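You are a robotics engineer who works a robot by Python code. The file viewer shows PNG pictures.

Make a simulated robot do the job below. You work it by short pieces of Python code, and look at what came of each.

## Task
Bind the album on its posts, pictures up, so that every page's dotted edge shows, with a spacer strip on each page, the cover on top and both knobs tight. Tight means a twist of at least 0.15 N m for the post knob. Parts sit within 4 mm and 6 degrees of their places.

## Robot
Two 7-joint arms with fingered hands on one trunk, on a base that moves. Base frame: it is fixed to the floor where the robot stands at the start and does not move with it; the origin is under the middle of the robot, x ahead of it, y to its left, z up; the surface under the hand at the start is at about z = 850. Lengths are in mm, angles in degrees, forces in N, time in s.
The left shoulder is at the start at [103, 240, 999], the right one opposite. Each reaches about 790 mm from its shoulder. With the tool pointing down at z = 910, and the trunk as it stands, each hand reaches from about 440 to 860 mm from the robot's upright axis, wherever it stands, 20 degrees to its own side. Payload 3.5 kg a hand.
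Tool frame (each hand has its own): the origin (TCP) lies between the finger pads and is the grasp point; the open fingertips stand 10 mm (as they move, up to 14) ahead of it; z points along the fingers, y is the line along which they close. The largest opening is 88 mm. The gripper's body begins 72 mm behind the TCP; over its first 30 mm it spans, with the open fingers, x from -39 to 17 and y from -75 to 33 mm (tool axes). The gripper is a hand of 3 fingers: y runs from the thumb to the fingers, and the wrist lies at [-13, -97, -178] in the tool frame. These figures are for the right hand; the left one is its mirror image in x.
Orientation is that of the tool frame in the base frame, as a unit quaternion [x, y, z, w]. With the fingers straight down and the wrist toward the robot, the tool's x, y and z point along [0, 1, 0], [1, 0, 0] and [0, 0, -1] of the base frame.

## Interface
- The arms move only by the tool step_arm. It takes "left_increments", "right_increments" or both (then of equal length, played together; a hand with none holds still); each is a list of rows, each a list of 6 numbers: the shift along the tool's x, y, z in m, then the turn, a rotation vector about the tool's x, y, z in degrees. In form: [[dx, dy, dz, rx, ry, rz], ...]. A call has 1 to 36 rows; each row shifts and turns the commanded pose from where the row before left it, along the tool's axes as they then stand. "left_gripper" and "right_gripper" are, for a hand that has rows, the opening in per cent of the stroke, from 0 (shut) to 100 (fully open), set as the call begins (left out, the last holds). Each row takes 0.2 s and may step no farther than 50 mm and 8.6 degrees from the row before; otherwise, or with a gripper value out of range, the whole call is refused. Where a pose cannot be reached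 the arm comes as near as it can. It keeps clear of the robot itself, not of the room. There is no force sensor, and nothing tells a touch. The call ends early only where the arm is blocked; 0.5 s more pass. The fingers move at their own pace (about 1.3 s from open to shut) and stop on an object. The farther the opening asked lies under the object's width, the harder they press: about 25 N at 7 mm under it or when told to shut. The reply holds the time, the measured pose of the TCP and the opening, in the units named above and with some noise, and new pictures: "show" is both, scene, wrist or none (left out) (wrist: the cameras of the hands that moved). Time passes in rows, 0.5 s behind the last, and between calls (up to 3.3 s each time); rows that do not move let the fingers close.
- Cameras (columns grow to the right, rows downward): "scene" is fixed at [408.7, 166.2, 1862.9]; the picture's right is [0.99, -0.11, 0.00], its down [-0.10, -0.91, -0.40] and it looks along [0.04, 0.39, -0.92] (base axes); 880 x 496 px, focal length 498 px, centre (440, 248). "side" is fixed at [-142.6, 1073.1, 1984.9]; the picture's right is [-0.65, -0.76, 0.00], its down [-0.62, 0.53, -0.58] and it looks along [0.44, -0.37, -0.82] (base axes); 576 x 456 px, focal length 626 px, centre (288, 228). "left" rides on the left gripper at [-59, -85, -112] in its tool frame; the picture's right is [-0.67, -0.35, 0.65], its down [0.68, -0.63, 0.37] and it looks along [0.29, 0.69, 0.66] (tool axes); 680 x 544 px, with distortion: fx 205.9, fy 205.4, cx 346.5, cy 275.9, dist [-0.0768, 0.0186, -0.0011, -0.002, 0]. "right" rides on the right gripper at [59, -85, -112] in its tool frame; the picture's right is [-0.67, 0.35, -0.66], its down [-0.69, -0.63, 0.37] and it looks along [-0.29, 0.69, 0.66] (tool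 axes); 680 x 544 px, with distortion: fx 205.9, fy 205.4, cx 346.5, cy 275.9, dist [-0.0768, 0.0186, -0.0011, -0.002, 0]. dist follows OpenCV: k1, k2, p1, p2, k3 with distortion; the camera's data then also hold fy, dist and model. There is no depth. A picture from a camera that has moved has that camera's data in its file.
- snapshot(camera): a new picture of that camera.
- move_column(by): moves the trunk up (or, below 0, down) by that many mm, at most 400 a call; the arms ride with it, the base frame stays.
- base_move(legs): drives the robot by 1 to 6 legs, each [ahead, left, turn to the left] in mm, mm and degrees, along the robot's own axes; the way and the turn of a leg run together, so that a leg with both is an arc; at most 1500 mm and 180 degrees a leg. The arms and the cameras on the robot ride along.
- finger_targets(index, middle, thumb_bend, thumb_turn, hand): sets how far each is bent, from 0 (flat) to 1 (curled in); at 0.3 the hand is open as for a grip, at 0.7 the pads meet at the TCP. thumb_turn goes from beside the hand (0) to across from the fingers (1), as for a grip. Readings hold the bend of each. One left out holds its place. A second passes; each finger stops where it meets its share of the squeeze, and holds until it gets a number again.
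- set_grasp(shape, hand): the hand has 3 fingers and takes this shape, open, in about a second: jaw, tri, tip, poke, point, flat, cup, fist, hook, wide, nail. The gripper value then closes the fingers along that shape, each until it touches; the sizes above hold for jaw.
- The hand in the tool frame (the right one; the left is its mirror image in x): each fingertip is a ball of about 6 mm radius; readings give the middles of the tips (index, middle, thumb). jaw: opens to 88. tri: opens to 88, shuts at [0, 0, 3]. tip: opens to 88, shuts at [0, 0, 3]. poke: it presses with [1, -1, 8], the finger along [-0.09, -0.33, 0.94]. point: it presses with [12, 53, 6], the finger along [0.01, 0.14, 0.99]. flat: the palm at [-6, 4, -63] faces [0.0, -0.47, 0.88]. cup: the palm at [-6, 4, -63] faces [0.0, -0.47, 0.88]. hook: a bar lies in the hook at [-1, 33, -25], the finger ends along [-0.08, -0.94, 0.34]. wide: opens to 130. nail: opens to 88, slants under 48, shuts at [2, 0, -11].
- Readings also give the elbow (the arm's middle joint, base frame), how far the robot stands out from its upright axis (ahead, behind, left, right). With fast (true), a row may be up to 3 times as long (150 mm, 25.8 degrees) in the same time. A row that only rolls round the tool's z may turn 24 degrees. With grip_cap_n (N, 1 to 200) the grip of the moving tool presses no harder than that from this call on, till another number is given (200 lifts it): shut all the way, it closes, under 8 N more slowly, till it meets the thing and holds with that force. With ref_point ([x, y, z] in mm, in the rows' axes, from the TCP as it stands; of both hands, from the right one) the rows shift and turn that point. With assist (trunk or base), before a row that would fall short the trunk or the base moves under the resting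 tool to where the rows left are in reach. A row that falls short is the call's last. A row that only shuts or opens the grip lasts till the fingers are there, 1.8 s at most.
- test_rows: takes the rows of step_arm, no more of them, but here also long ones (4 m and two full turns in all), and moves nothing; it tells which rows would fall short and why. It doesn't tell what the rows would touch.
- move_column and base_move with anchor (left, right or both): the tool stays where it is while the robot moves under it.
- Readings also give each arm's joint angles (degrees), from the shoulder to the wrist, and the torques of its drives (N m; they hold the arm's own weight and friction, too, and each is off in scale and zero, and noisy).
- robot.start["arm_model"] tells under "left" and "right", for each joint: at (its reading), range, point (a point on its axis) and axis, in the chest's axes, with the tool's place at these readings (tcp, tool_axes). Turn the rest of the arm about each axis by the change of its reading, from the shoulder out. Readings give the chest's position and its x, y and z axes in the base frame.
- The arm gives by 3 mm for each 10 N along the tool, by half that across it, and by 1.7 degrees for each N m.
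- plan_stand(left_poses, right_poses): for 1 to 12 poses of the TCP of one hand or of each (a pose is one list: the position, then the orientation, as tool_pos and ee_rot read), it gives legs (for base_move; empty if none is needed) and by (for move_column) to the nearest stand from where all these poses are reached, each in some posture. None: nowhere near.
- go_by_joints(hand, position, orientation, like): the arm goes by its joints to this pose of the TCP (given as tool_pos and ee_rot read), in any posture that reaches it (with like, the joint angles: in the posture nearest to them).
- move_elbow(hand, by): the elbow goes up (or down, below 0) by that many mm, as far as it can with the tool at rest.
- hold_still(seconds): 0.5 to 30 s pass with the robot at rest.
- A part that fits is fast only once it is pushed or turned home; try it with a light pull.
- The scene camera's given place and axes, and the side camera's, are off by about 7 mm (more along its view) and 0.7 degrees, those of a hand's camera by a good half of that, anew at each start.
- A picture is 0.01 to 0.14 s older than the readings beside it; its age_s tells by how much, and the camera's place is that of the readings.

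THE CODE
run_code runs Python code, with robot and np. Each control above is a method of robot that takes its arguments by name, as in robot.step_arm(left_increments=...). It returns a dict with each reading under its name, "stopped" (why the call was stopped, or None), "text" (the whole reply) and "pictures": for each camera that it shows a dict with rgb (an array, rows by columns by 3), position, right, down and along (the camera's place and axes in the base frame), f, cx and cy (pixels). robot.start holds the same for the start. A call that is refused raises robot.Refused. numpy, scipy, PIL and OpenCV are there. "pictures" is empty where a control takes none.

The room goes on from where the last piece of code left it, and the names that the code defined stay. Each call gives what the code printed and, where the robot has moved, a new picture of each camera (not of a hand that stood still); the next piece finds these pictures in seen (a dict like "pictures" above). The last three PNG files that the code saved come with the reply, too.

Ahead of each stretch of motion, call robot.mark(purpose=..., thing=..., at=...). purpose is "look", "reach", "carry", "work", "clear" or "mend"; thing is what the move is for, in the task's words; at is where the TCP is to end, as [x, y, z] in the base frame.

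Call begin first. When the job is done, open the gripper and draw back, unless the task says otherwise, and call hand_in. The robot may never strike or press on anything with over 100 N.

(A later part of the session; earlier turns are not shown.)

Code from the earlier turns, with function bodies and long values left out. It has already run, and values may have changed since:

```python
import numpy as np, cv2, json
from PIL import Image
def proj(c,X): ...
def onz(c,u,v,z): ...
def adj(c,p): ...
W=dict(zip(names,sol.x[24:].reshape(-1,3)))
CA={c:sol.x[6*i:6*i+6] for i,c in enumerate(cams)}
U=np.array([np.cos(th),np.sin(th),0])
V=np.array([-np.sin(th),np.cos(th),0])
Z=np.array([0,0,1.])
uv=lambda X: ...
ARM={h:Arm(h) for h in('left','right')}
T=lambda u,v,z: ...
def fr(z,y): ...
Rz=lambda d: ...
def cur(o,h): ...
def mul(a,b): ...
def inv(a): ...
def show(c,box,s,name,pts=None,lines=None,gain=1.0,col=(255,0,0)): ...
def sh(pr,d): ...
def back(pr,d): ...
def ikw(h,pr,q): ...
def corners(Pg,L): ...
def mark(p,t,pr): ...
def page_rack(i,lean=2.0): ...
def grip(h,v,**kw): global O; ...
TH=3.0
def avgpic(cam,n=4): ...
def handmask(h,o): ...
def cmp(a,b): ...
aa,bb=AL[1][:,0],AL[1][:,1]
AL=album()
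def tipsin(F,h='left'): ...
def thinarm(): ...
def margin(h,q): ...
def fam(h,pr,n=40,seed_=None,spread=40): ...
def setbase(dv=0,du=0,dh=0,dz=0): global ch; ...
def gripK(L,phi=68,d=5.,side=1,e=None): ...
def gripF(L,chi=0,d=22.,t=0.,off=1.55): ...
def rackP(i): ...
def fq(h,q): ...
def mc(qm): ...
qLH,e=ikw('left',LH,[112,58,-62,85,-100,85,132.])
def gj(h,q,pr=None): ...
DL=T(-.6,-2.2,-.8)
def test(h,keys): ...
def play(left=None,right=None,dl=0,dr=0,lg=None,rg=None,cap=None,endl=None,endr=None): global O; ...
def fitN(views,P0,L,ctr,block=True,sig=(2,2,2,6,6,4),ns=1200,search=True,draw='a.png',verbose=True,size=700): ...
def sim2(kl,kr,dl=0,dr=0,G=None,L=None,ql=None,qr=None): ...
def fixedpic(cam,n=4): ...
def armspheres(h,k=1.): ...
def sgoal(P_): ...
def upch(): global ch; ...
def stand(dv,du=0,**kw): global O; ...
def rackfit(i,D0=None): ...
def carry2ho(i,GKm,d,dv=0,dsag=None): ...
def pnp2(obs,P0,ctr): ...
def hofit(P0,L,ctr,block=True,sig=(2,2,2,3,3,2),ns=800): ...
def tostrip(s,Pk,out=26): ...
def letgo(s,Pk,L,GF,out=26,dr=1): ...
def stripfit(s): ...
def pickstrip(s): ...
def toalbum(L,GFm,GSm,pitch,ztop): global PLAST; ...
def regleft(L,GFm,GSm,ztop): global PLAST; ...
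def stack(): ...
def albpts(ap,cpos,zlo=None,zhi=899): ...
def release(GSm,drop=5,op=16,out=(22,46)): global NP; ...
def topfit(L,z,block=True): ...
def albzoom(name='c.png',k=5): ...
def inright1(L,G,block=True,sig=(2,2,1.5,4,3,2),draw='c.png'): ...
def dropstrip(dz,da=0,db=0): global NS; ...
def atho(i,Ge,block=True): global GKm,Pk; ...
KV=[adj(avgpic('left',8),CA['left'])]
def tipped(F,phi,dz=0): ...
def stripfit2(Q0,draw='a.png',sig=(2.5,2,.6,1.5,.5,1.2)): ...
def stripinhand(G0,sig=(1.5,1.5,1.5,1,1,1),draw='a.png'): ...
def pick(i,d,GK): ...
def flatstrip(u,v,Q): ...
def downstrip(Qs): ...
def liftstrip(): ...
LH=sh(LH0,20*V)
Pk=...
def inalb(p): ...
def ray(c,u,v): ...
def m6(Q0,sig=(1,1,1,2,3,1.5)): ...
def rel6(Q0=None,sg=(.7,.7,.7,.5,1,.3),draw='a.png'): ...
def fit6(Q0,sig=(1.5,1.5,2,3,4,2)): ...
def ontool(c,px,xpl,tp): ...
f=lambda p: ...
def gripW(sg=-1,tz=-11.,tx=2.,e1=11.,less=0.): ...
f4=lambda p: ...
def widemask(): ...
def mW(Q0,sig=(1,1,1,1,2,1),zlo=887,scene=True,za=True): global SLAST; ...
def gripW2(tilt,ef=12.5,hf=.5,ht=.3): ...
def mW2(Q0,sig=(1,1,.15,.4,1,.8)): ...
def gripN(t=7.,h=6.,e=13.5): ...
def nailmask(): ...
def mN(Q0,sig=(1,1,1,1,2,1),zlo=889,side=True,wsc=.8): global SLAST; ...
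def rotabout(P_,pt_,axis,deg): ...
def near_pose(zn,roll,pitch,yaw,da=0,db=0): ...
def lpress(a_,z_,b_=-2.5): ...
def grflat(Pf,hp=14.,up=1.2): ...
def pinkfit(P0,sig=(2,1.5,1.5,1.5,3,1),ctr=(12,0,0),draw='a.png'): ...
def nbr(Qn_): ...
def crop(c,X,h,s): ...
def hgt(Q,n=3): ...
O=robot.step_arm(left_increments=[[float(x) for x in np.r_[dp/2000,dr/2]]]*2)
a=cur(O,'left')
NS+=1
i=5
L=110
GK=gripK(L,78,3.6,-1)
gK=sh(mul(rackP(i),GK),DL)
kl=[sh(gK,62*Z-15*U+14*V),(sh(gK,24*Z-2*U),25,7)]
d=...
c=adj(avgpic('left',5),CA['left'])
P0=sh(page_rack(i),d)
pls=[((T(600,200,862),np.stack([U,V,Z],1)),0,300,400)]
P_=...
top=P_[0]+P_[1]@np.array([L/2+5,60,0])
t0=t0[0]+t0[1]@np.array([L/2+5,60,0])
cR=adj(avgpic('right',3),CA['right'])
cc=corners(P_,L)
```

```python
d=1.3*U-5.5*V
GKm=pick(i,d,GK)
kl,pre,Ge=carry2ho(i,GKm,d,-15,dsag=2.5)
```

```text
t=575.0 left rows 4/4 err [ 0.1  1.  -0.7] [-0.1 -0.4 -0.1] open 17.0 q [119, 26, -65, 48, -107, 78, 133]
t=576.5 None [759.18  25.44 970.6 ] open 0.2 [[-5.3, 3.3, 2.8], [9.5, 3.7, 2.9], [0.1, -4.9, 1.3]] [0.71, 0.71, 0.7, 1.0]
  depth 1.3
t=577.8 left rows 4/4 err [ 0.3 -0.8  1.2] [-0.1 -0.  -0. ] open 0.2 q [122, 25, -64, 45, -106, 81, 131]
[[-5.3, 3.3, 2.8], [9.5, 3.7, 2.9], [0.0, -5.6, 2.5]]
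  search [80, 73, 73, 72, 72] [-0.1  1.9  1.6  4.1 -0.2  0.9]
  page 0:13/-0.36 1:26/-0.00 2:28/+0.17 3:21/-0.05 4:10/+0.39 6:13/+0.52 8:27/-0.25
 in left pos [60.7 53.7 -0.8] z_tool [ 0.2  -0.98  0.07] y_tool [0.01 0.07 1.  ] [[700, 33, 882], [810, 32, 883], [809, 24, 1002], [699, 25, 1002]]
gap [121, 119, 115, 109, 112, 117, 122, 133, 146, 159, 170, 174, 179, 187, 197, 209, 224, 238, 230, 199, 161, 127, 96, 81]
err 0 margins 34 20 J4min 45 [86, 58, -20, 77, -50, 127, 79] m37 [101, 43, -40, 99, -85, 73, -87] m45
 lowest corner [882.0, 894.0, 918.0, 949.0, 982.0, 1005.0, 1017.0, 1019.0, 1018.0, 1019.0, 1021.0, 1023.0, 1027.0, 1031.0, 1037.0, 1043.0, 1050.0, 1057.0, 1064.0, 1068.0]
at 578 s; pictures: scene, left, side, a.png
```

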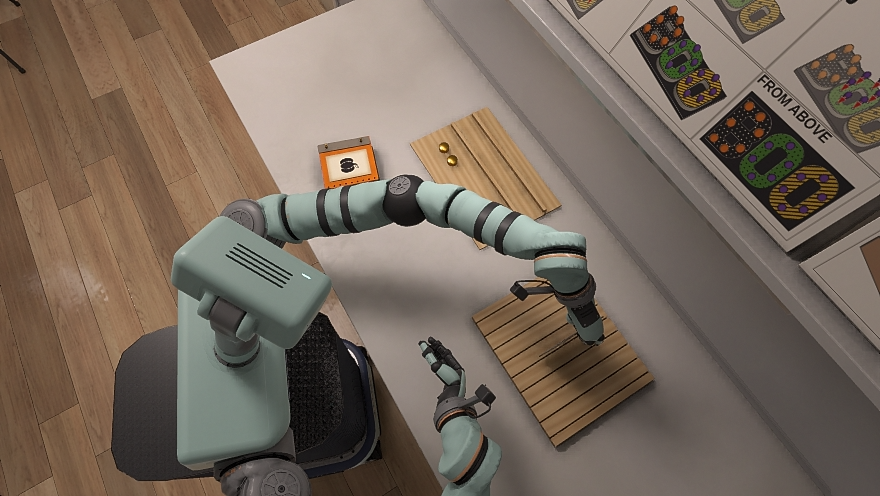

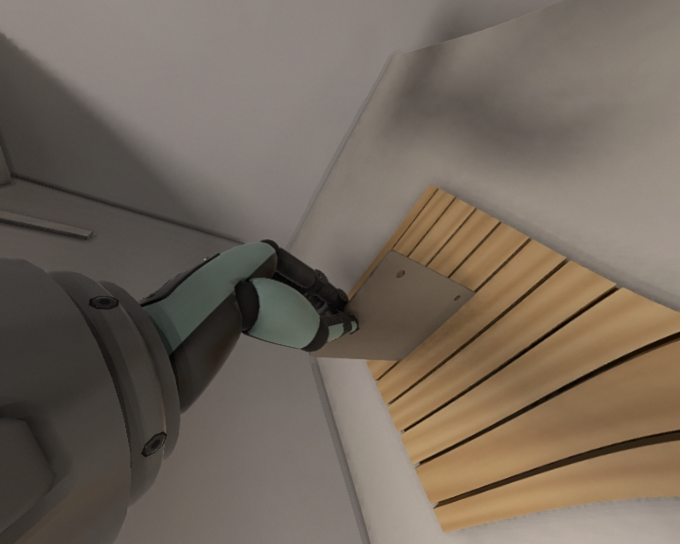

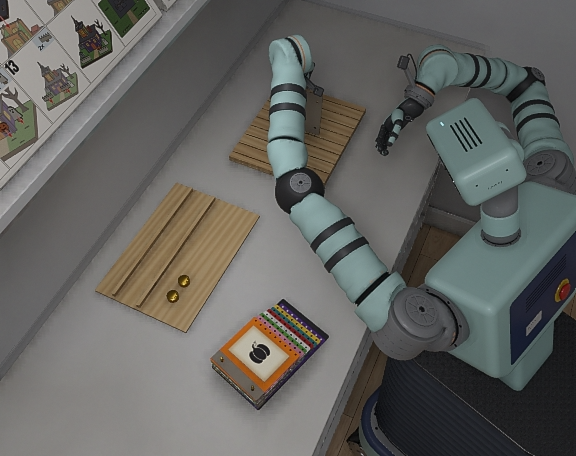

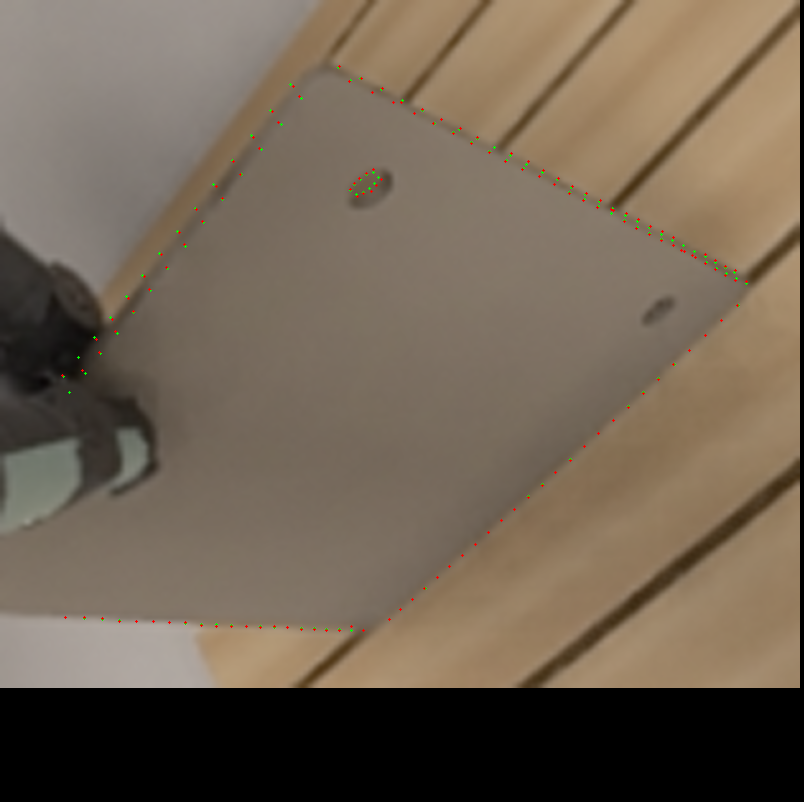

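```python
if test('left',kl) and test('right',[pre]):
    play(left=kl,right=[pre],dr=-2,rg=30)
    stand(42)
    atho(i,Ge,False)
    GF=gripF(L,d=13,off=0); gr=mul(Pk,GF); print(cmp(cur(O,'right'),back(gr,58)))
```

```text
left every row is in reach
right every row is in reach
t=583.3 left rows 19/23 err [ 0.3  0.2 -1.1] [ 0.3 -0.2  0.1] open 0.2 q [86, 58, -20, 79, -50, 125, 80]
t=583.3 right rows 6/23 err [ 1.9  1.6 -0.8] [ 0.1  0.1 -0.1] open 25.8 q [101, 44, -39, 100, -85, 73, -86]
t=584.9 None base [ 1.6 41.2  0. ] 5.1 fk check [[-0.0, 5.0, 1.0], [-1.0, -4.0, -2.0]]
  search [121, 121, 121, 120, 120] [-0.  -1.1 -0.4  1.6  1.  -0. ]
  page 0:13/-0.23 1:26/-0.02 2:27/-0.23 3:23/-0.02 4:13/+0.44 5:6/-0.18 6:12/+0.18 8:28/+0.34
 in left pos [61.5 54.5 -0.2] z_tool [ 0.19 -0.97  0.15] y_tool [-0.01  0.15  0.99] [[517, 451, 1058], [547, 345, 1057], [632, 368, 1139], [602, 474, 1139]]
  search [255, 251, 251, 251, 249] [ 0.3  1.8 -1.3 -0.6 -1.  -0.2]
  page 0:13/+0.02 1:26/+0.11 2:28/-0.24 3:24/+0.30 4:12/+0.55 5:4/+0.70 6:12/+0.41 8:28/+0.44
  page 0:1/-0.87 1:17/+0.15 2:26/-0.24 3:5/+0.27 9:7/+0.75
  page 1:26/+0.67 2:28/+0.67 4:14/-0.41 5:13/+0.35 6:14/+0.00 9:28/-0.61
 left vs all (array([-0.42,  1.49, -1.66]), array([-0.27, -0.46,  0.02]))
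(array([ -2.44,   5.7 , -10.48]), array([ 0.37, -0.15, -1.85]))
at 585 s; pictures: scene, right, left, side, b.png, a.png
```

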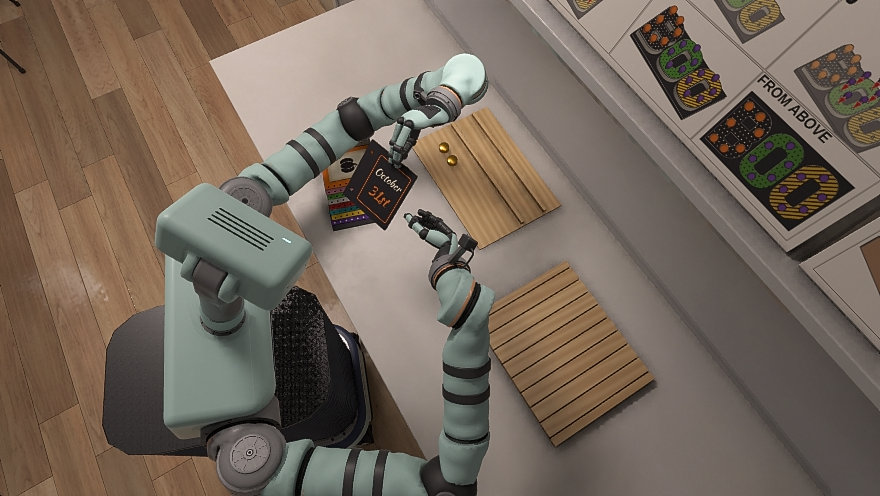

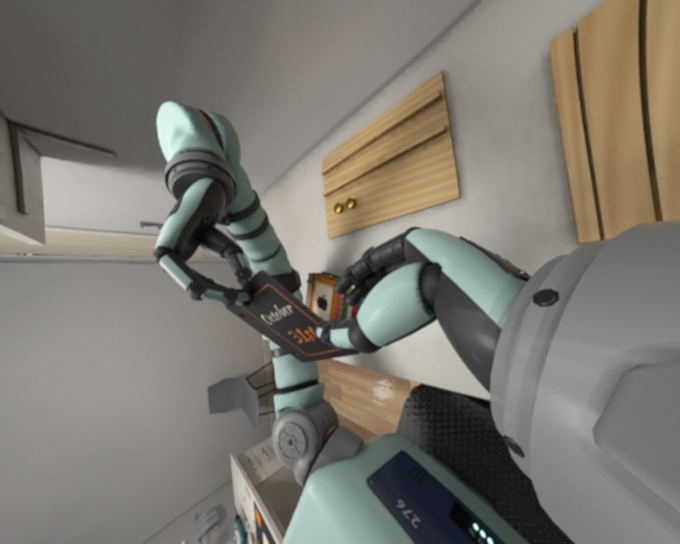

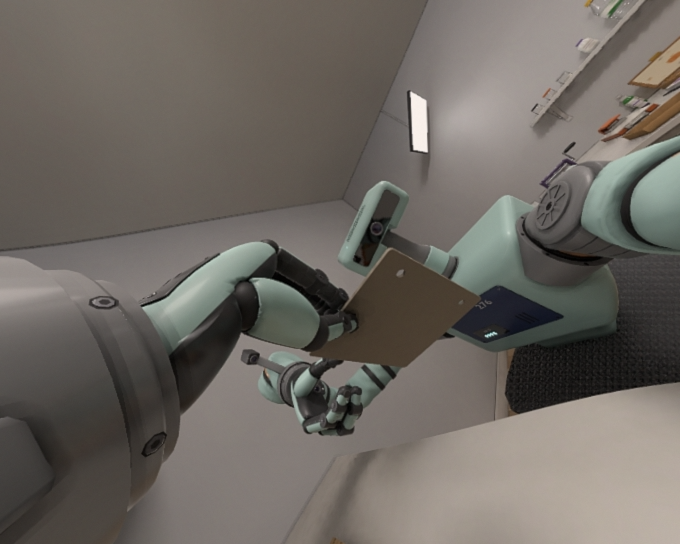

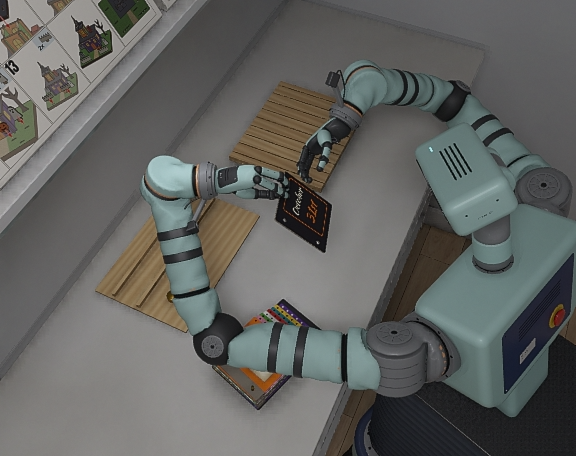

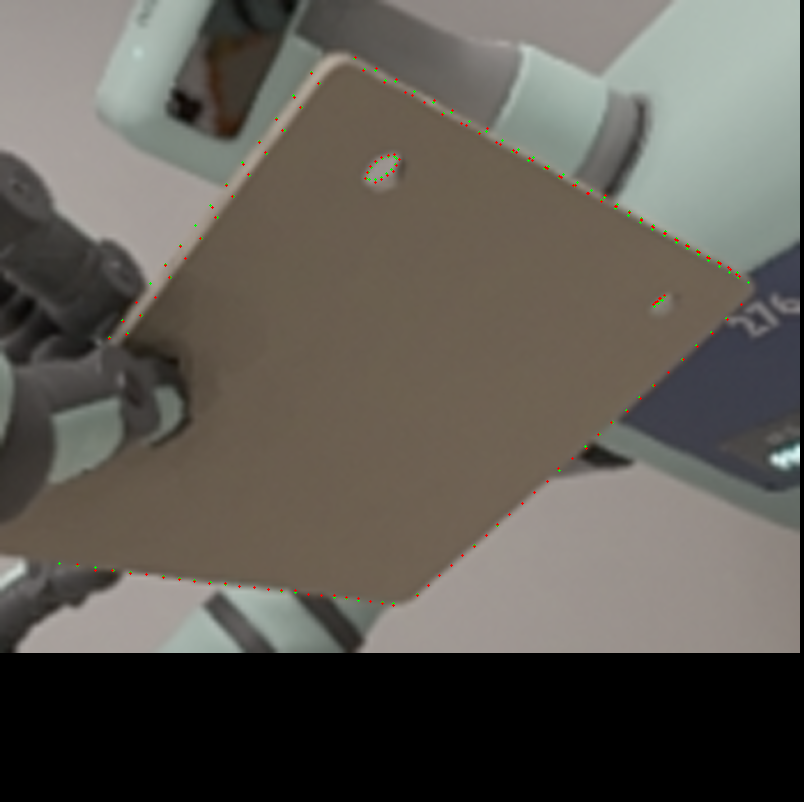

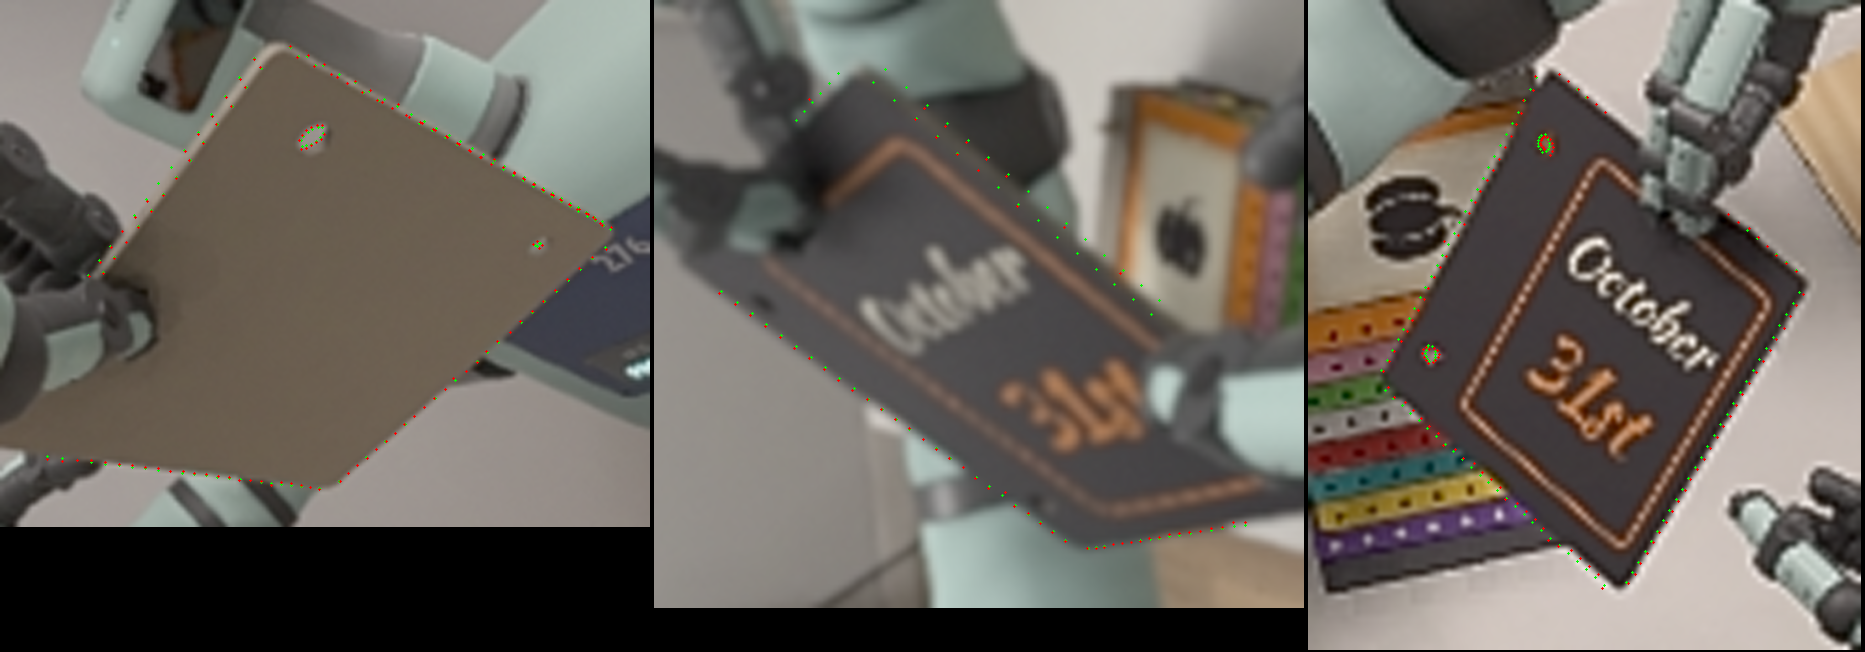

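```python
GF=gripF(L,d=9.5,off=0); gr=mul(Pk,GF); kr=[back(gr,34),(gr,18,5)]
sim2([cur(O,'left')],kr)
mark('reach','cover',gr)
if test('right',kr):
    play(right=kr)
    print(tipsin(Pk,'right'))
    G1=inright1(L,mul(inv(Pk),cur(O,'right')),False,sig=(2,2,2,2,2,2))
    print(tipsin(hofit(Pk,L,GKm[0],False),'right'))
```

```text
gap [79, 72, 60, 51, 46]
err 0 margins 38 42 J4min 78 [86, 58, -20, 78, -50, 126, 79] m38 [102, 38, -42, 102, -90, 67, -79] m42
right every row is in reach
t=586.1 right rows 4/4 err [1.  0.1 0.1] [ 0.3 -0.   0.1] open 25.8 q [102, 39, -41, 103, -90, 67, -79]
[[97.4, 6.0, -19.6], [97.7, -7.9, -20.3], [98.3, 1.5, 18.3]]
  search [62, 62, 62, 62, 62] [-0.5 -0.6 -0.9  0.9 -0.   0.7]
  page 0:17/-0.02 1:15/-0.08 2:27/+0.01 3:7/-0.28 9:12/+0.53
 in right pos [102.6   1.2   0.5] z_tool [-1.   -0.01  0.  ] y_tool [-0.   -0.01 -1.  ] [[99.3, 6.4, -18.6], [99.7, -7.5, -19.2], [100.2, 2.1, 19.4]]
  search [237, 234, 234, 234, 232] [-0.1  1.1 -0.6 -0.5 -0.7  0.1]
  page 0:13/+0.07 1:26/+0.11 2:28/-0.11 3:15/+0.24 4:12/+0.44 5:3/+0.71 6:13/+0.43 8:28/+0.46
  page 0:5/-0.46 1:17/-0.03 2:27/-0.20 3:5/+0.01 9:7/+0.69
  page 1:26/+0.69 2:27/+0.78 4:14/+0.21 5:13/+0.31 6:15/-0.05 9:20/-0.66
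[[98.0, 5.2, -19.3], [98.3, -8.7, -20.0], [99.1, 0.7, 18.6]]
at 586 s; pictures: scene, right, side, c.png, a.png
```

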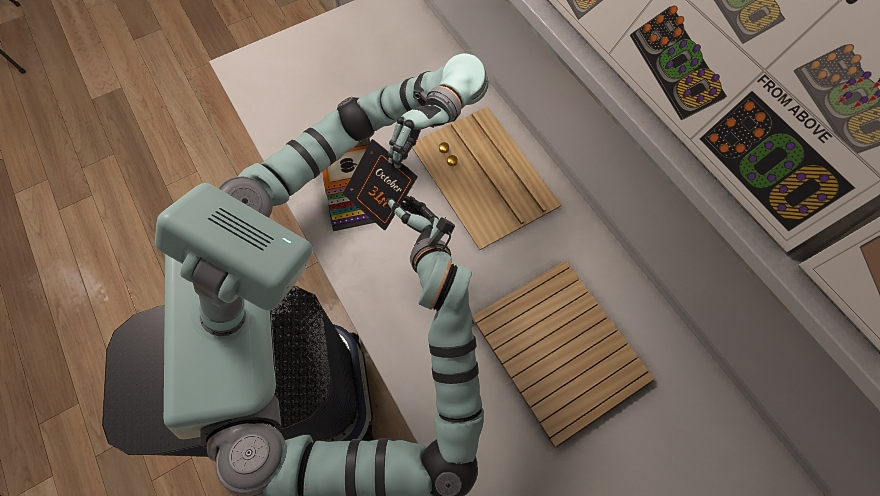

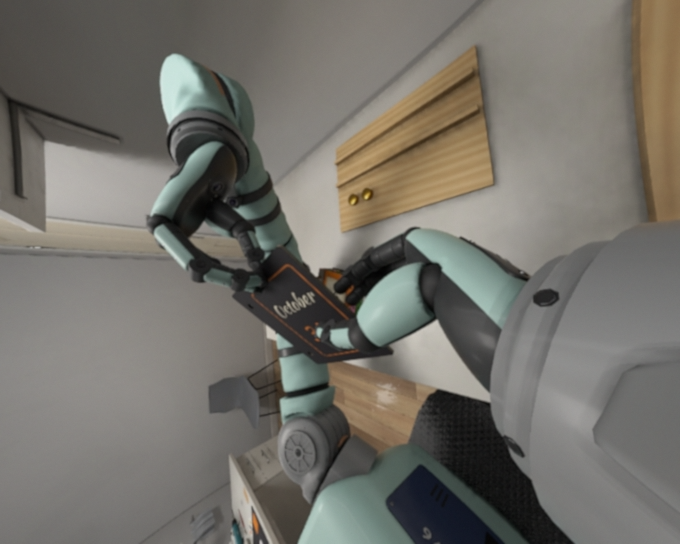

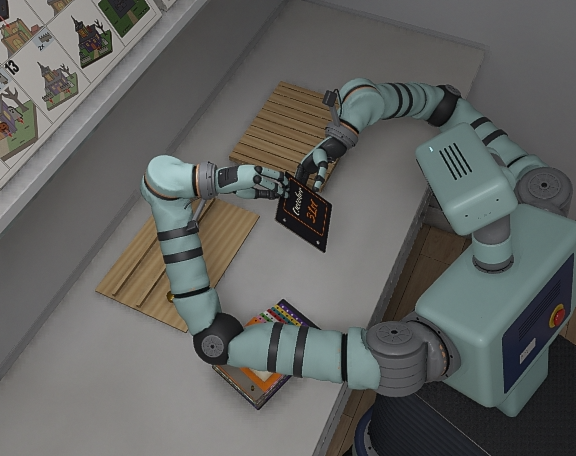

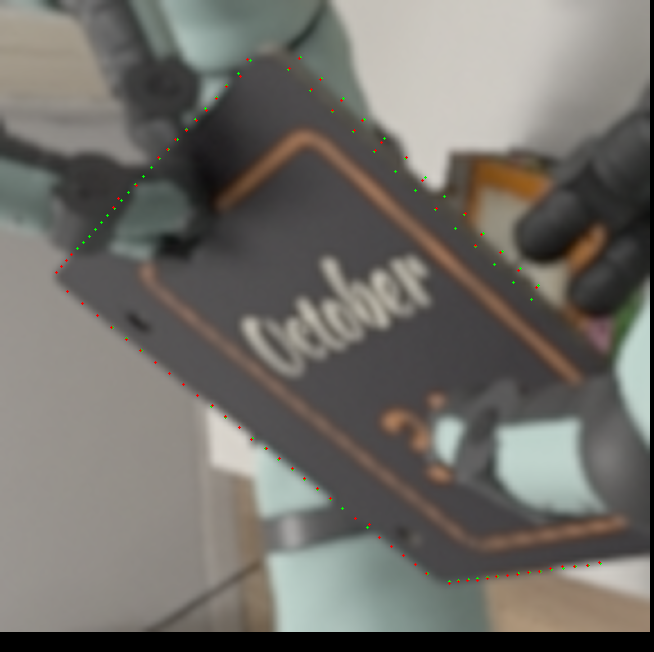

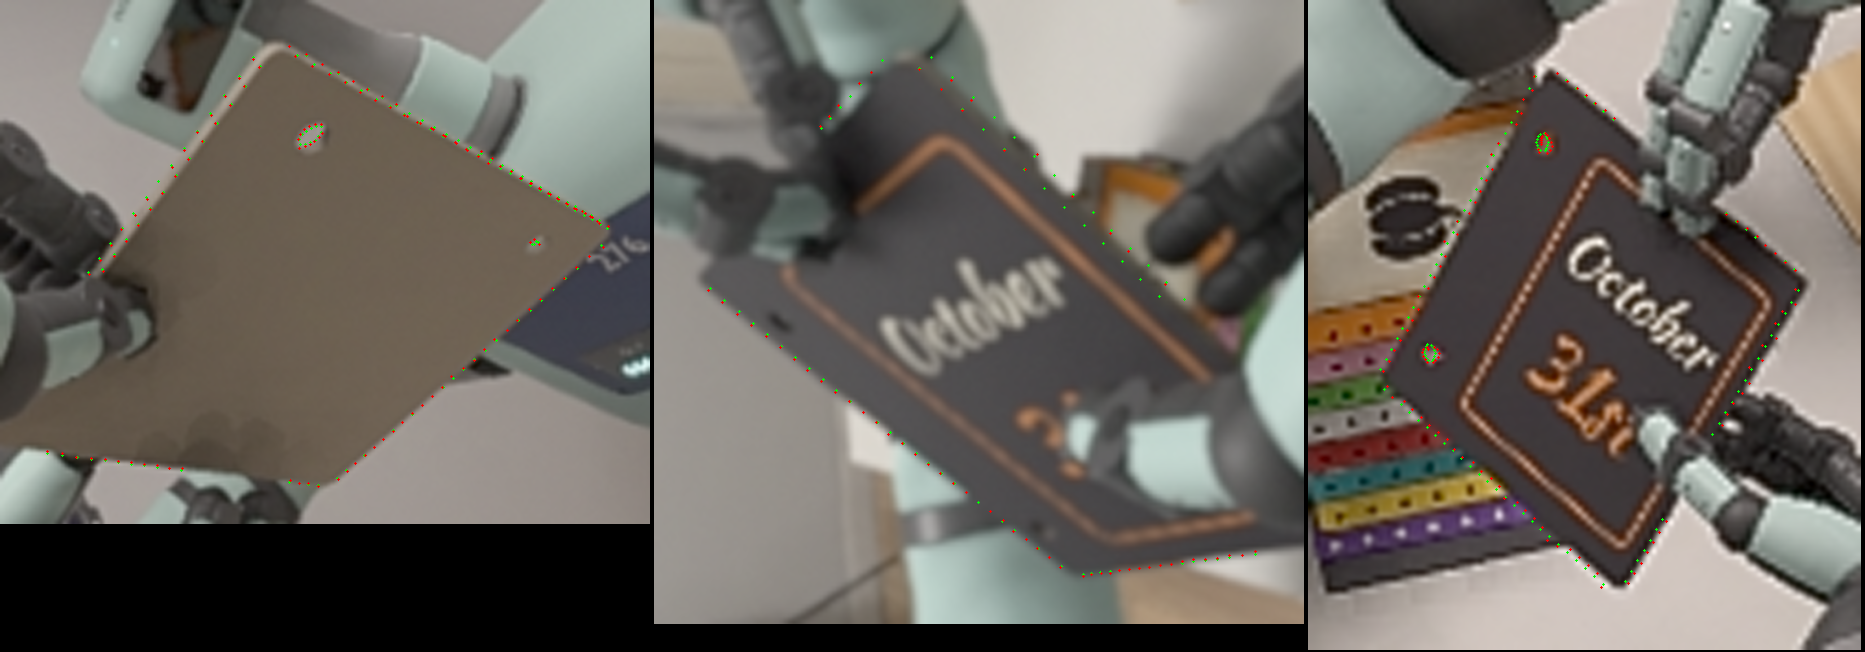

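```python
grip('right',0,grip_cap_n=14)
print(len(KV),[uv(c['position']).round() for c in KV],uv(W['knob1']),uv(W['knob2']))
ims=[]
for c in [KV[-1],KV[-2],KV[0]]:
    for k in('knob1','knob2'):
        p=proj(c,np.array([W[k]]))[0]; im=show(c,(p[0]-30,p[1]-30,p[0]+30,p[1]+30),10,None,gain=1.3); ims.append(np.pad(im,((0,600-im.shape[0]),(0,600-im.shape[1]),(0,0))))
Image.fromarray(np.vstack([np.hstack(ims[0::2]),np.hstack(ims[1::2])])).save('a.png')
```

```text
t=587.8 None [ 589.03  366.39 1098.3 ] open 0.0 [[5.1, 4.4, 3.4], [-8.5, 4.0, 4.4], [-0.1, -5.8, 1.8]] [0.71, 0.7, 0.7, 1.0]
7 [array([ 814.,  517., 1001.]), array([810., 514., 994.]), array([812., 557., 997.]), array([ 813.,  597., 1003.]), array([813., 594., 980.]), array([ 815.,  634., 1002.]), array([819., 633., 981.])] [801.46 555.83 862.55] [799.21 514.86 862.74]
Traceback (most recent call last):
  File "code350", line 7, in <module>
    p=proj(c,np.array([W[k]]))[0]; im=show(c,(p[0]-30,p[1]-30,p[0]+30,p[1]+30),10,None,gain=1.3); ims.append(np.pad(im,((0,600-im.shape[0]),(0,600-im.shape[1]),(0,0))))
                                      ~~~~^^^^^^^^^^^^^^^^^^^^^^^^^^^^^^^^^^^^^^^^^^^^^^^^^^^^^^
  File "code19", line 5, in show
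    im=cv2.resize(c['rgb'][y0:y1,x0:x1],None,fx=s,fy=s,interpolation=cv2.INTER_CUBIC)
cv2.error: OpenCV(4.12.0) /io/opencv/modules/imgproc/src/resize.cpp:4208: error: (-215:Assertion failed) !ssize.empty() in function 'resize'
at 588 s; pictures: scene, right, side
```

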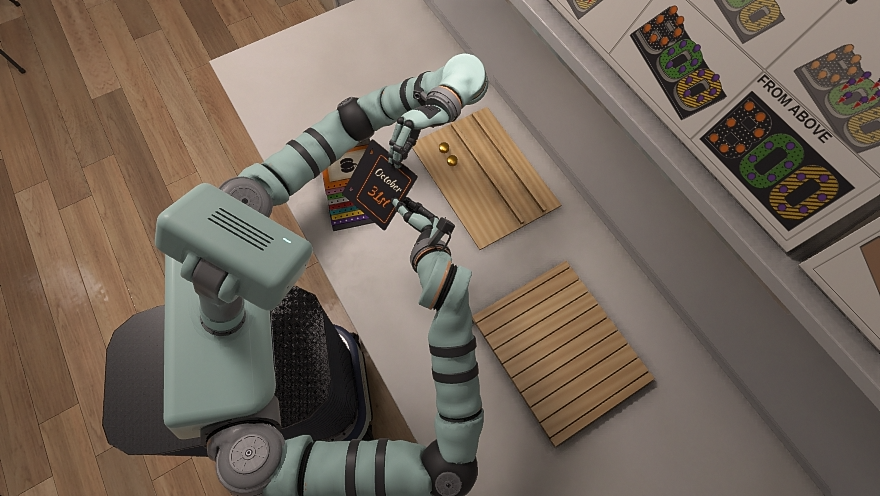

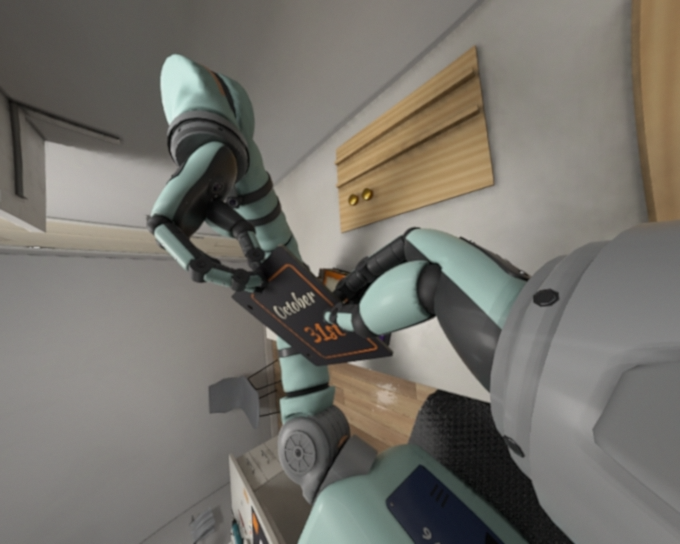

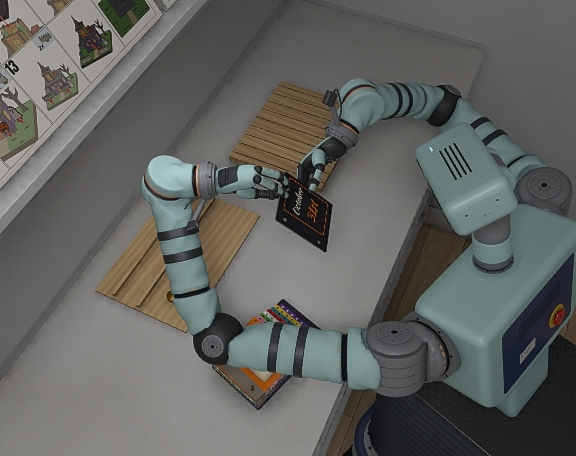

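```python
def vview(c,X,half=20,N=500,up=Z,gain=1.3,lines=None,pts=None):
    """undistorted view straight at X; half: mm at X's distance"""
    w=X-c['position']; D=np.linalg.norm(w); w=w/D; r=np.cross(w,up); r/=np.linalg.norm(r); dn=np.cross(w,r)
    g=np.linspace(-half,half,N); P=X+g[None,:,None]*r+g[:,None,None]*dn; px=proj(c,P.reshape(-1,3)).reshape(N,N,2).astype(np.float32)
    im=np.clip(cv2.remap(c['rgb'].astype(np.float32),px[...,0],px[...,1],cv2.INTER_CUBIC)*gain,0,255).astype(np.uint8)
    f=lambda Q:(np.stack([((Q-c['position'])@r),((Q-c['position'])@dn)],1)*D/((Q-c['position'])@w)[:,None]+half)/(2*half)*(N-1)
    for l in (lines or []): cv2.polylines(im,[np.round(f(np.array(l))*16).astype(np.int32)],False,(0,255,0),1,cv2.LINE_AA,4)
    if pts is not None:
        for p in f(np.array(pts)): cv2.drawMarker(im,(int(p[0]),int(p[1])),(255,0,0),cv2.MARKER_CROSS,9,1)
    cv2.putText(im,f'el {np.degrees(np.arcsin(-w[2])):.0f} D {D:.0f}',(5,15),0,.5,(255,255,255),1); return im
def ring(c_,r,z=None,n=48): 
    t=np.linspace(0,2*np.pi,n+1); p=np.array(c_,float).copy()
    if z is not None: p[2]=z
    return p+r*np.c_[np.cos(t),np.sin(t),0*t]
Image.fromarray(np.vstack([np.hstack([vview(c,W[k],20,480) for c in KV[3:]]) for k in('knob1','knob2')])).save('a.png')
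```

```text
at 588 s; pictures: a.png
```

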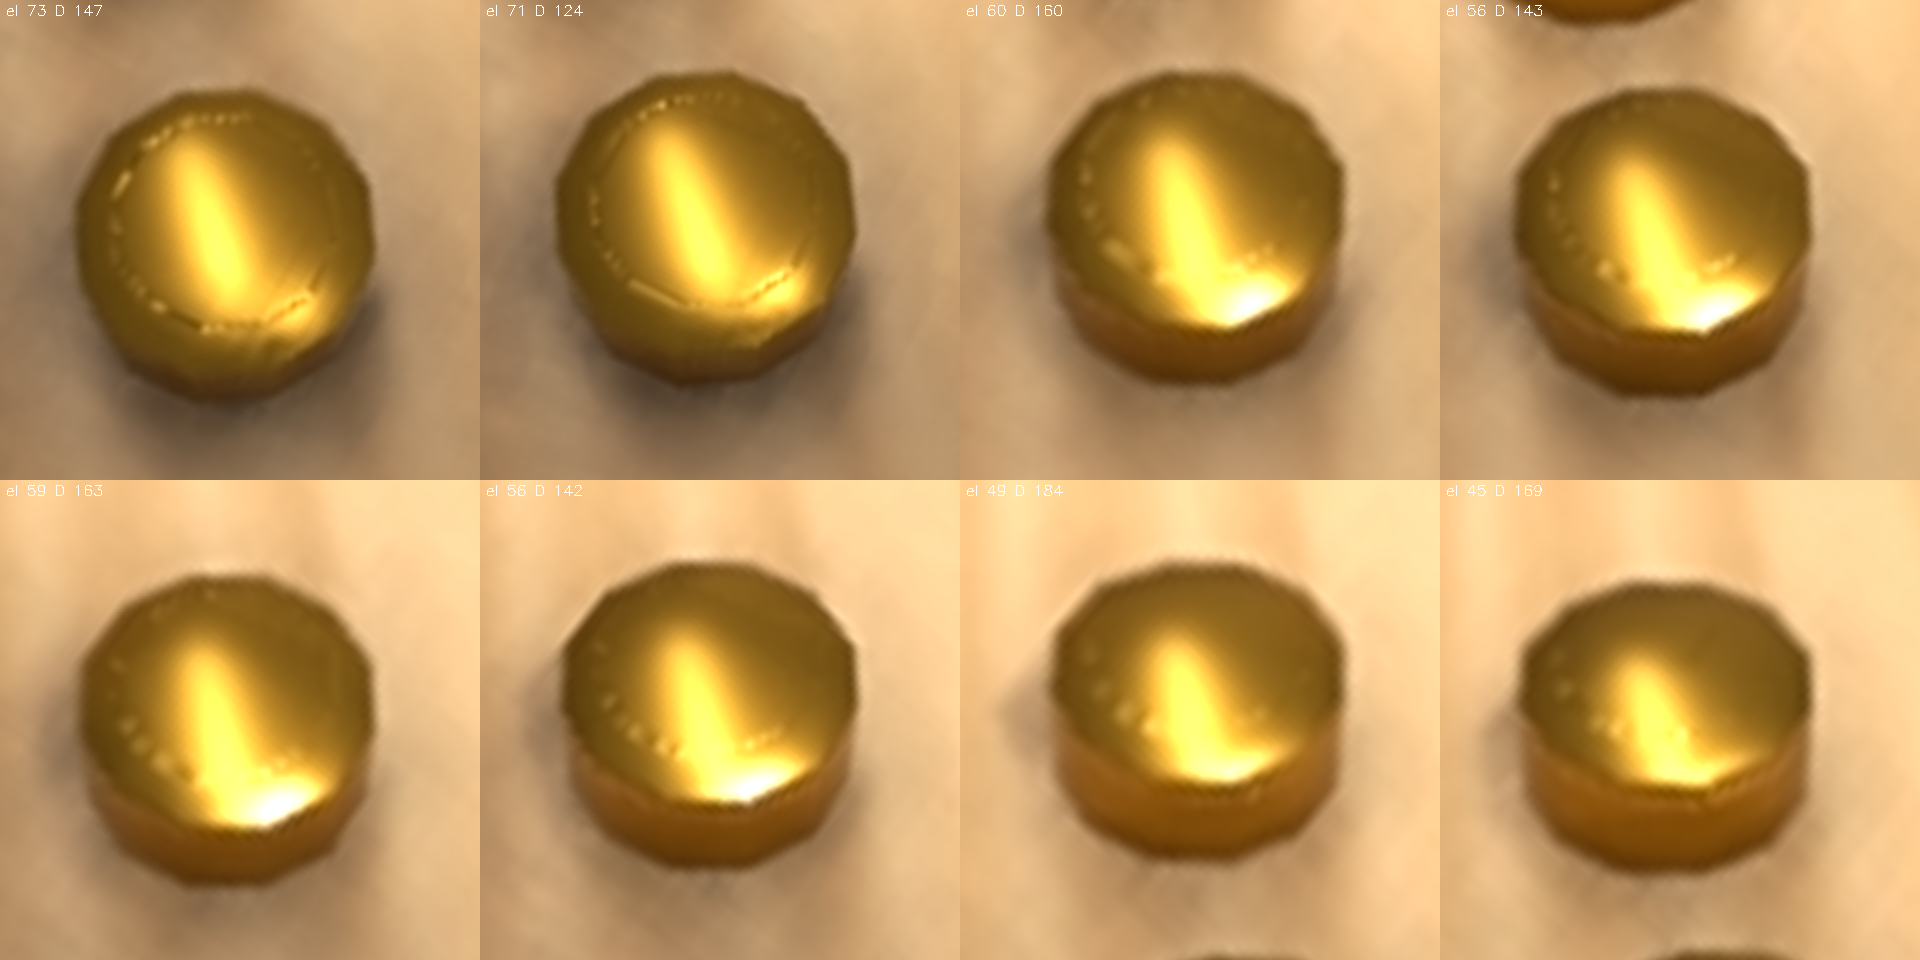

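```python
def kpose(X,psi):
    """fingers down, TCP at X; psi: clockwise turn of the tool's y from the album's long axis"""
    y=Rz(-psi)@aa; return np.array(X,float),fr(-Z,y)
def post(k,z): return np.r_[(AL[0]+(40 if k else -40)*bb)[:2],z]
print(np.cross(aa,bb), kpose(post(0,910),90)[1][:,1]@bb)
p_,R_,ps,ax=ARM['left'].fk(np.array(O['left_joint angles'])); print('J7 axis in tool',R_.T@ax[6],R_.T@(ps[6]-p_), 'J6',R_.T@ax[5],R_.T@(ps[5]-p_))
def rollrange(h,X,q0,psi0,step=7.5,mm=5):
    q,e=ikw(h,kpose(X,psi0),q0); out={}
    if e>1: return None
    for sg in(1,-1):
        qq=q.copy(); psi=psi0
        while abs(psi-psi0)<400:
            q2,e=ikw(h,kpose(X,psi+sg*step),qq)
            if e>1 or margin(h,q2).min()<mm or np.abs(q2-qq).max()>25: break
            qq=q2; psi+=sg*step
        out[sg]=(psi,np.round(qq).astype(int).tolist())
    return out
for dv,du in[(42,0),(100,0),(160,0),(220,0),(280,0),(42,-60),(120,-60),(200,-60)]:
    setbase(dv,du)
    for k in(0,1): print(dv,du,k,rollrange('left',post(k,910),[60,130,-55,110,-50,95,40.],30))
upch()
```

```text
[ 0. -0.  1.] -1.0
J7 axis in tool [ 0.  -0.6 -0.8] [  12.72  -63.74 -133.93] J6 [-0.14 -0.98  0.11] [  12.71  -96.91 -177.91]
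42 0 0 {1: (142.5, [43, 131, -22, 137, -114, 131, -60]), -1: (7.5, [61, 141, -64, 119, -47, 92, 40])}
42 0 1 {1: (67.5, [65, 103, -40, 101, -116, 158, -17]), -1: (-37.5, [57, 142, -60, 119, -30, 57, 88])}
100 0 0 {1: (90.0, [60, 106, -31, 124, -110, 154, -16]), -1: (0.0, [62, 140, -58, 127, -40, 78, 60])}
100 0 1 {1: (75.0, [81, 95, -52, 105, -117, 158, -11]), -1: (-45.0, [52, 142, -49, 128, -30, 42, 110])}
160 0 0 {1: (97.5, [84, 92, -49, 125, -112, 157, -8]), -1: (-15.0, [62, 140, -50, 136, -35, 58, 89])}
160 0 1 {1: (90.0, [98, 84, -68, 106, -118, 159, -15]), -1: (-45.0, [42, 138, -32, 131, -37, 35, 130])}
220 0 0 {1: (165.0, [125, 76, -88, 137, -127, 153, -52]), -1: (-15.0, [55, 130, -33, 138, -43, 51, 112])}
220 0 1 {1: (217.5, [136, 82, -101, 139, -139, 125, -90]), -1: (-37.5, [35, 96, 3, 129, -95, 74, 159])}
280 0 0 {1: (195.0, [134, 64, -92, 138, -126, 140, -61]), -1: (-15.0, [50, 93, -9, 138, -87, 76, 147])}
280 0 1 {1: (240.0, [137, 76, -101, 138, -136, 109, -95]), -1: (-30.0, [64, 84, -23, 127, -104, 81, 159])}
42 -60 0 {1: (67.5, [53, 111, -34, 103, -107, 150, -16]), -1: (-22.5, [60, 140, -64, 114, -35, 73, 68])}
42 -60 1 {1: (45.0, [72, 96, -45, 84, -112, 153, 1]), -1: (-60.0, [42, 141, -48, 115, -24, 39, 112])}
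120 -60 0 {1: (75.0, [76, 97, -46, 108, -113, 156, -8]), -1: (-37.5, [56, 142, -53, 128, -31, 48, 100])}
120 -60 1 {1: (60.0, [88, 87, -58, 88, -116, 156, -2]), -1: (-60.0, [-4, 93, 39, 119, -103, 77, 161])}
200 -60 0 {1: (97.5, [101, 82, -69, 110, -117, 158, -15]), -1: (-45.0, [43, 139, -30, 135, -39, 32, 137])}
200 -60 1 {1: (82.5, [106, 74, -76, 86, -119, 158, -16]), -1: (-52.5, [41, 77, 6, 122, -123, 100, 159])}
at 588 s; pictures: none, as the robot has not moved
```

```python
for dv in(200,240,280,320,360,420):
    setbase(dv,0)
    for k in(0,1): print('L',dv,k,rollrange('left',post(k,910),[70,110,-45,125,-80,125,20.],45))
for dv in(42,140,240,340):
    setbase(dv,0)
    for k in(0,1):
        best=None
        for psi0 in(-200,-150,-100):
            for q in fam('right',kpose(post(k,910),psi0),6,[90,40,-30,90,-90,100,0]):
                r=rollrange('right',post(k,910),q,psi0)
                if r and (best is None or r[1][0]-r[-1][0]>best[1][0]-best[-1][0]): best=r
        print('R',dv,k,best)
upch()
```

```text
L 200 0 {1: (157.5, [123, 80, -87, 137, -128, 156, -51]), -1: (-15.0, [68, 130, -47, 138, -46, 56, 109])}
L 200 1 {1: (210.0, [136, 84, -103, 139, -140, 129, -88]), -1: (-45.0, [49, 122, -25, 133, -72, 45, 162])}
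L 240 0 {1: (172.5, [129, 71, -90, 137, -125, 148, -52]), -1: (-7.5, [66, 116, -37, 137, -58, 61, 119])}
L 240 1 {1: (225.0, [137, 80, -102, 139, -138, 119, -91]), -1: (-37.5, [55, 100, -20, 130, -92, 67, 164])}
L 280 0 {1: (195.0, [135, 64, -93, 138, -125, 138, -60]), -1: (-15.0, [67, 103, -31, 139, -76, 63, 146])}
L 280 1 {1: (240.0, [137, 76, -101, 138, -136, 109, -95]), -1: (-30.0, [64, 84, -23, 127, -103, 81, 159])}
L 320 0 {1: (210.0, [138, 58, -95, 137, -125, 130, -65]), -1: (-15.0, [73, 88, -32, 137, -92, 73, 156])}
L 320 1 {1: (315.0, [128, 90, -97, 132, -103, 54, -164]), -1: (-30.0, [71, 74, -28, 125, -113, 87, 163])}
L 360 0 {1: (232.5, [141, 56, -96, 138, -127, 118, -75]), -1: (-15.0, [79, 76, -36, 135, -102, 80, 163])}
L 360 1 {1: (315.0, [127, 81, -96, 128, -107, 54, -158]), -1: (-30.0, [77, 66, -33, 122, -120, 91, 166])}
L 420 0 {1: (277.5, [138, 60, -95, 138, -131, 90, -100]), -1: (-7.5, [86, 62, -42, 126, -108, 85, 158])}
L 420 1 {1: (322.5, [125, 70, -92, 119, -103, 53, -163]), -1: (-22.5, [84, 55, -39, 113, -122, 93, 160])}
R 42 0 None
R 42 1 None
R 140 0 {1: (-97.5, [143, -18, -72, 58, 110, -110, 133]), -1: (-217.5, [118, -18, -44, 44, 123, -98, -16])}
R 140 1 {1: (-97.5, [142, -18, -80, 44, -130, 97, -125]), -1: (-150, [128, -4, -71, 62, -120, 72, -163])}
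R 240 0 {1: (-37.5, [161, -17, -103, 50, -97, 124, -88]), -1: (-165.0, [136, 19, -85, 96, -101, 51, -157])}
R 240 1 {1: (-52.5, [151, -13, -101, 45, -109, 116, -101]), -1: (-157.5, [129, 18, -82, 83, -103, 58, -166])}
R 340 0 {1: (-177.5, [98, 22, -49, 106, -129, 94, 161]), -1: (-522.5, [127, 36, -82, 111, -106, 56, -160])}
R 340 1 {1: (-45.0, [160, 1, -119, 71, 154, -95, 152]), -1: (-225.0, [115, 17, -67, 59, 158, -102, -37])}
at 588 s; pictures: none, as the robot has not moved
```

```python
for dv,du in[(300,-40),(340,-40),(380,-40),(420,-40),(340,-80),(420,-80)]:
    setbase(dv,du)
    for k in(0,1): print('L',dv,du,k,rollrange('left',post(k,910),[70,110,-45,125,-80,125,20.],45))
    print('   tray',[fq('left',ikw('left',kpose(W[k],-75),[90,50,-45,55,-100,100,120.])[0]) for k in('knob1','knob2')],[round(ikw('left',kpose(W[k],-75),[90,50,-45,55,-100,100,120.])[1],1) for k in('knob1','knob2')])
upch()
print(uv(onz(fixedpic('scene'),np.array([22,72.]),0)) if True else '')
from scipy.optimize import least_squares
from scipy.spatial import ConvexHull
from scipy.ndimage import map_coordinates
def brass(rgb):
    r,g,b=[rgb[...,k].astype(np.float32) for k in range(3)]; return (g-b)/(g+b+8)
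im=brass(KV[-1]['rgb']); Image.fromarray(np.clip(cv2.resize(im[180:290,380:490],None,fx=8,fy=8,interpolation=cv2.INTER_CUBIC)*300,0,255).astype(np.uint8)).save('a.png')
```

```text
L 300 -40 0 {1: (217.5, [138, 67, -99, 138, -132, 125, -77]), -1: (-30.0, [66, 92, -26, 135, -97, 72, 166])}
L 300 -40 1 {1: (307.5, [127, 91, -99, 127, -104, 55, -164]), -1: (-37.5, [67, 74, -23, 120, -118, 91, 161])}
   tray ['[80, 41, -28, 79, -161, 101, 169] m3', '[85, 36, -31, 71, -161, 100, 169] m3'] [np.float64(15.1), np.float64(21.3)]
L 340 -40 0 {1: (240.0, [139, 66, -99, 138, -133, 112, -87]), -1: (-22.5, [72, 79, -30, 131, -104, 82, 161])}
L 340 -40 1 {1: (307.5, [126, 83, -97, 124, -108, 56, -157]), -1: (-37.5, [73, 66, -28, 118, -124, 95, 164])}
   tray ['[85, 36, -31, 71, -161, 99, 169] m3', '[91, 30, -33, 61, -161, 97, 169] m3'] [np.float64(20.5), np.float64(24.7)]
L 380 -40 0 {1: (270.0, [136, 69, -97, 139, -133, 91, -103]), -1: (-22.5, [78, 69, -35, 128, -113, 87, 165])}
L 380 -40 1 {1: (315.0, [125, 76, -94, 118, -103, 54, -164]), -1: (-37.5, [79, 60, -33, 115, -130, 96, 167])}
   tray ['[91, 30, -33, 61, -161, 96, 169] m3', '[97, 23, -34, 48, -161, 92, 169] m3'] [np.float64(23.9), np.float64(25.7)]
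L 420 -40 0 {1: (322.5, [127, 75, -93, 129, -106, 53, -156]), -1: (-15.0, [83, 61, -39, 121, -114, 89, 158])}
L 420 -40 1 {1: (315.0, [124, 68, -93, 113, -105, 55, -161]), -1: (-30.0, [83, 53, -36, 108, -128, 95, 160])}
   tray ['[97, 23, -34, 48, -161, 92, 169] m3', '[108, 11, -32, 21, -161, 81, 169] m3'] [np.float64(24.9), np.float64(22.1)]
L 340 -80 0 {1: (315.0, [128, 91, -98, 131, -102, 54, -166]), -1: (-30.0, [70, 75, -27, 125, -112, 87, 162])}
L 340 -80 1 {1: (307.5, [124, 81, -96, 115, -103, 54, -166]), -1: (-45.0, [73, 62, -26, 111, -132, 99, 164])}
   tray ['[89, 34, -31, 60, -161, 93, 169] m3', '[94, 27, -32, 50, -161, 89, 169] m3'] [np.float64(6.9), np.float64(10.1)]
L 420 -80 0 {1: (322.5, [125, 74, -93, 122, -101, 52, -167]), -1: (-30.0, [81, 59, -36, 118, -125, 93, 167])}
L 420 -80 1 {1: (82.5, [120, 30, -95, 38, -109, 158, -21]), -1: (-37.5, [83, 51, -35, 101, -133, 97, 160])}
   tray ['[101, 19, -32, 34, -161, 83, 169] m3', '[112, 8, -26, 7, -161, 68, 169] m3'] [np.float64(8.3), np.float64(1.6)]
Traceback (most recent call last):
  File "code355", line 7, in <module>
    print(uv(onz(fixedpic('scene'),np.array([22,72.]),0)) if True else '')
             ~~~^^^^^^^^^^^^^^^^^^^^^^^^^^^^^^^^^^^^^^^^
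TypeError: onz() missing 1 required positional argument: 'z'
at 588 s; pictures: none, as the robot has not moved
```

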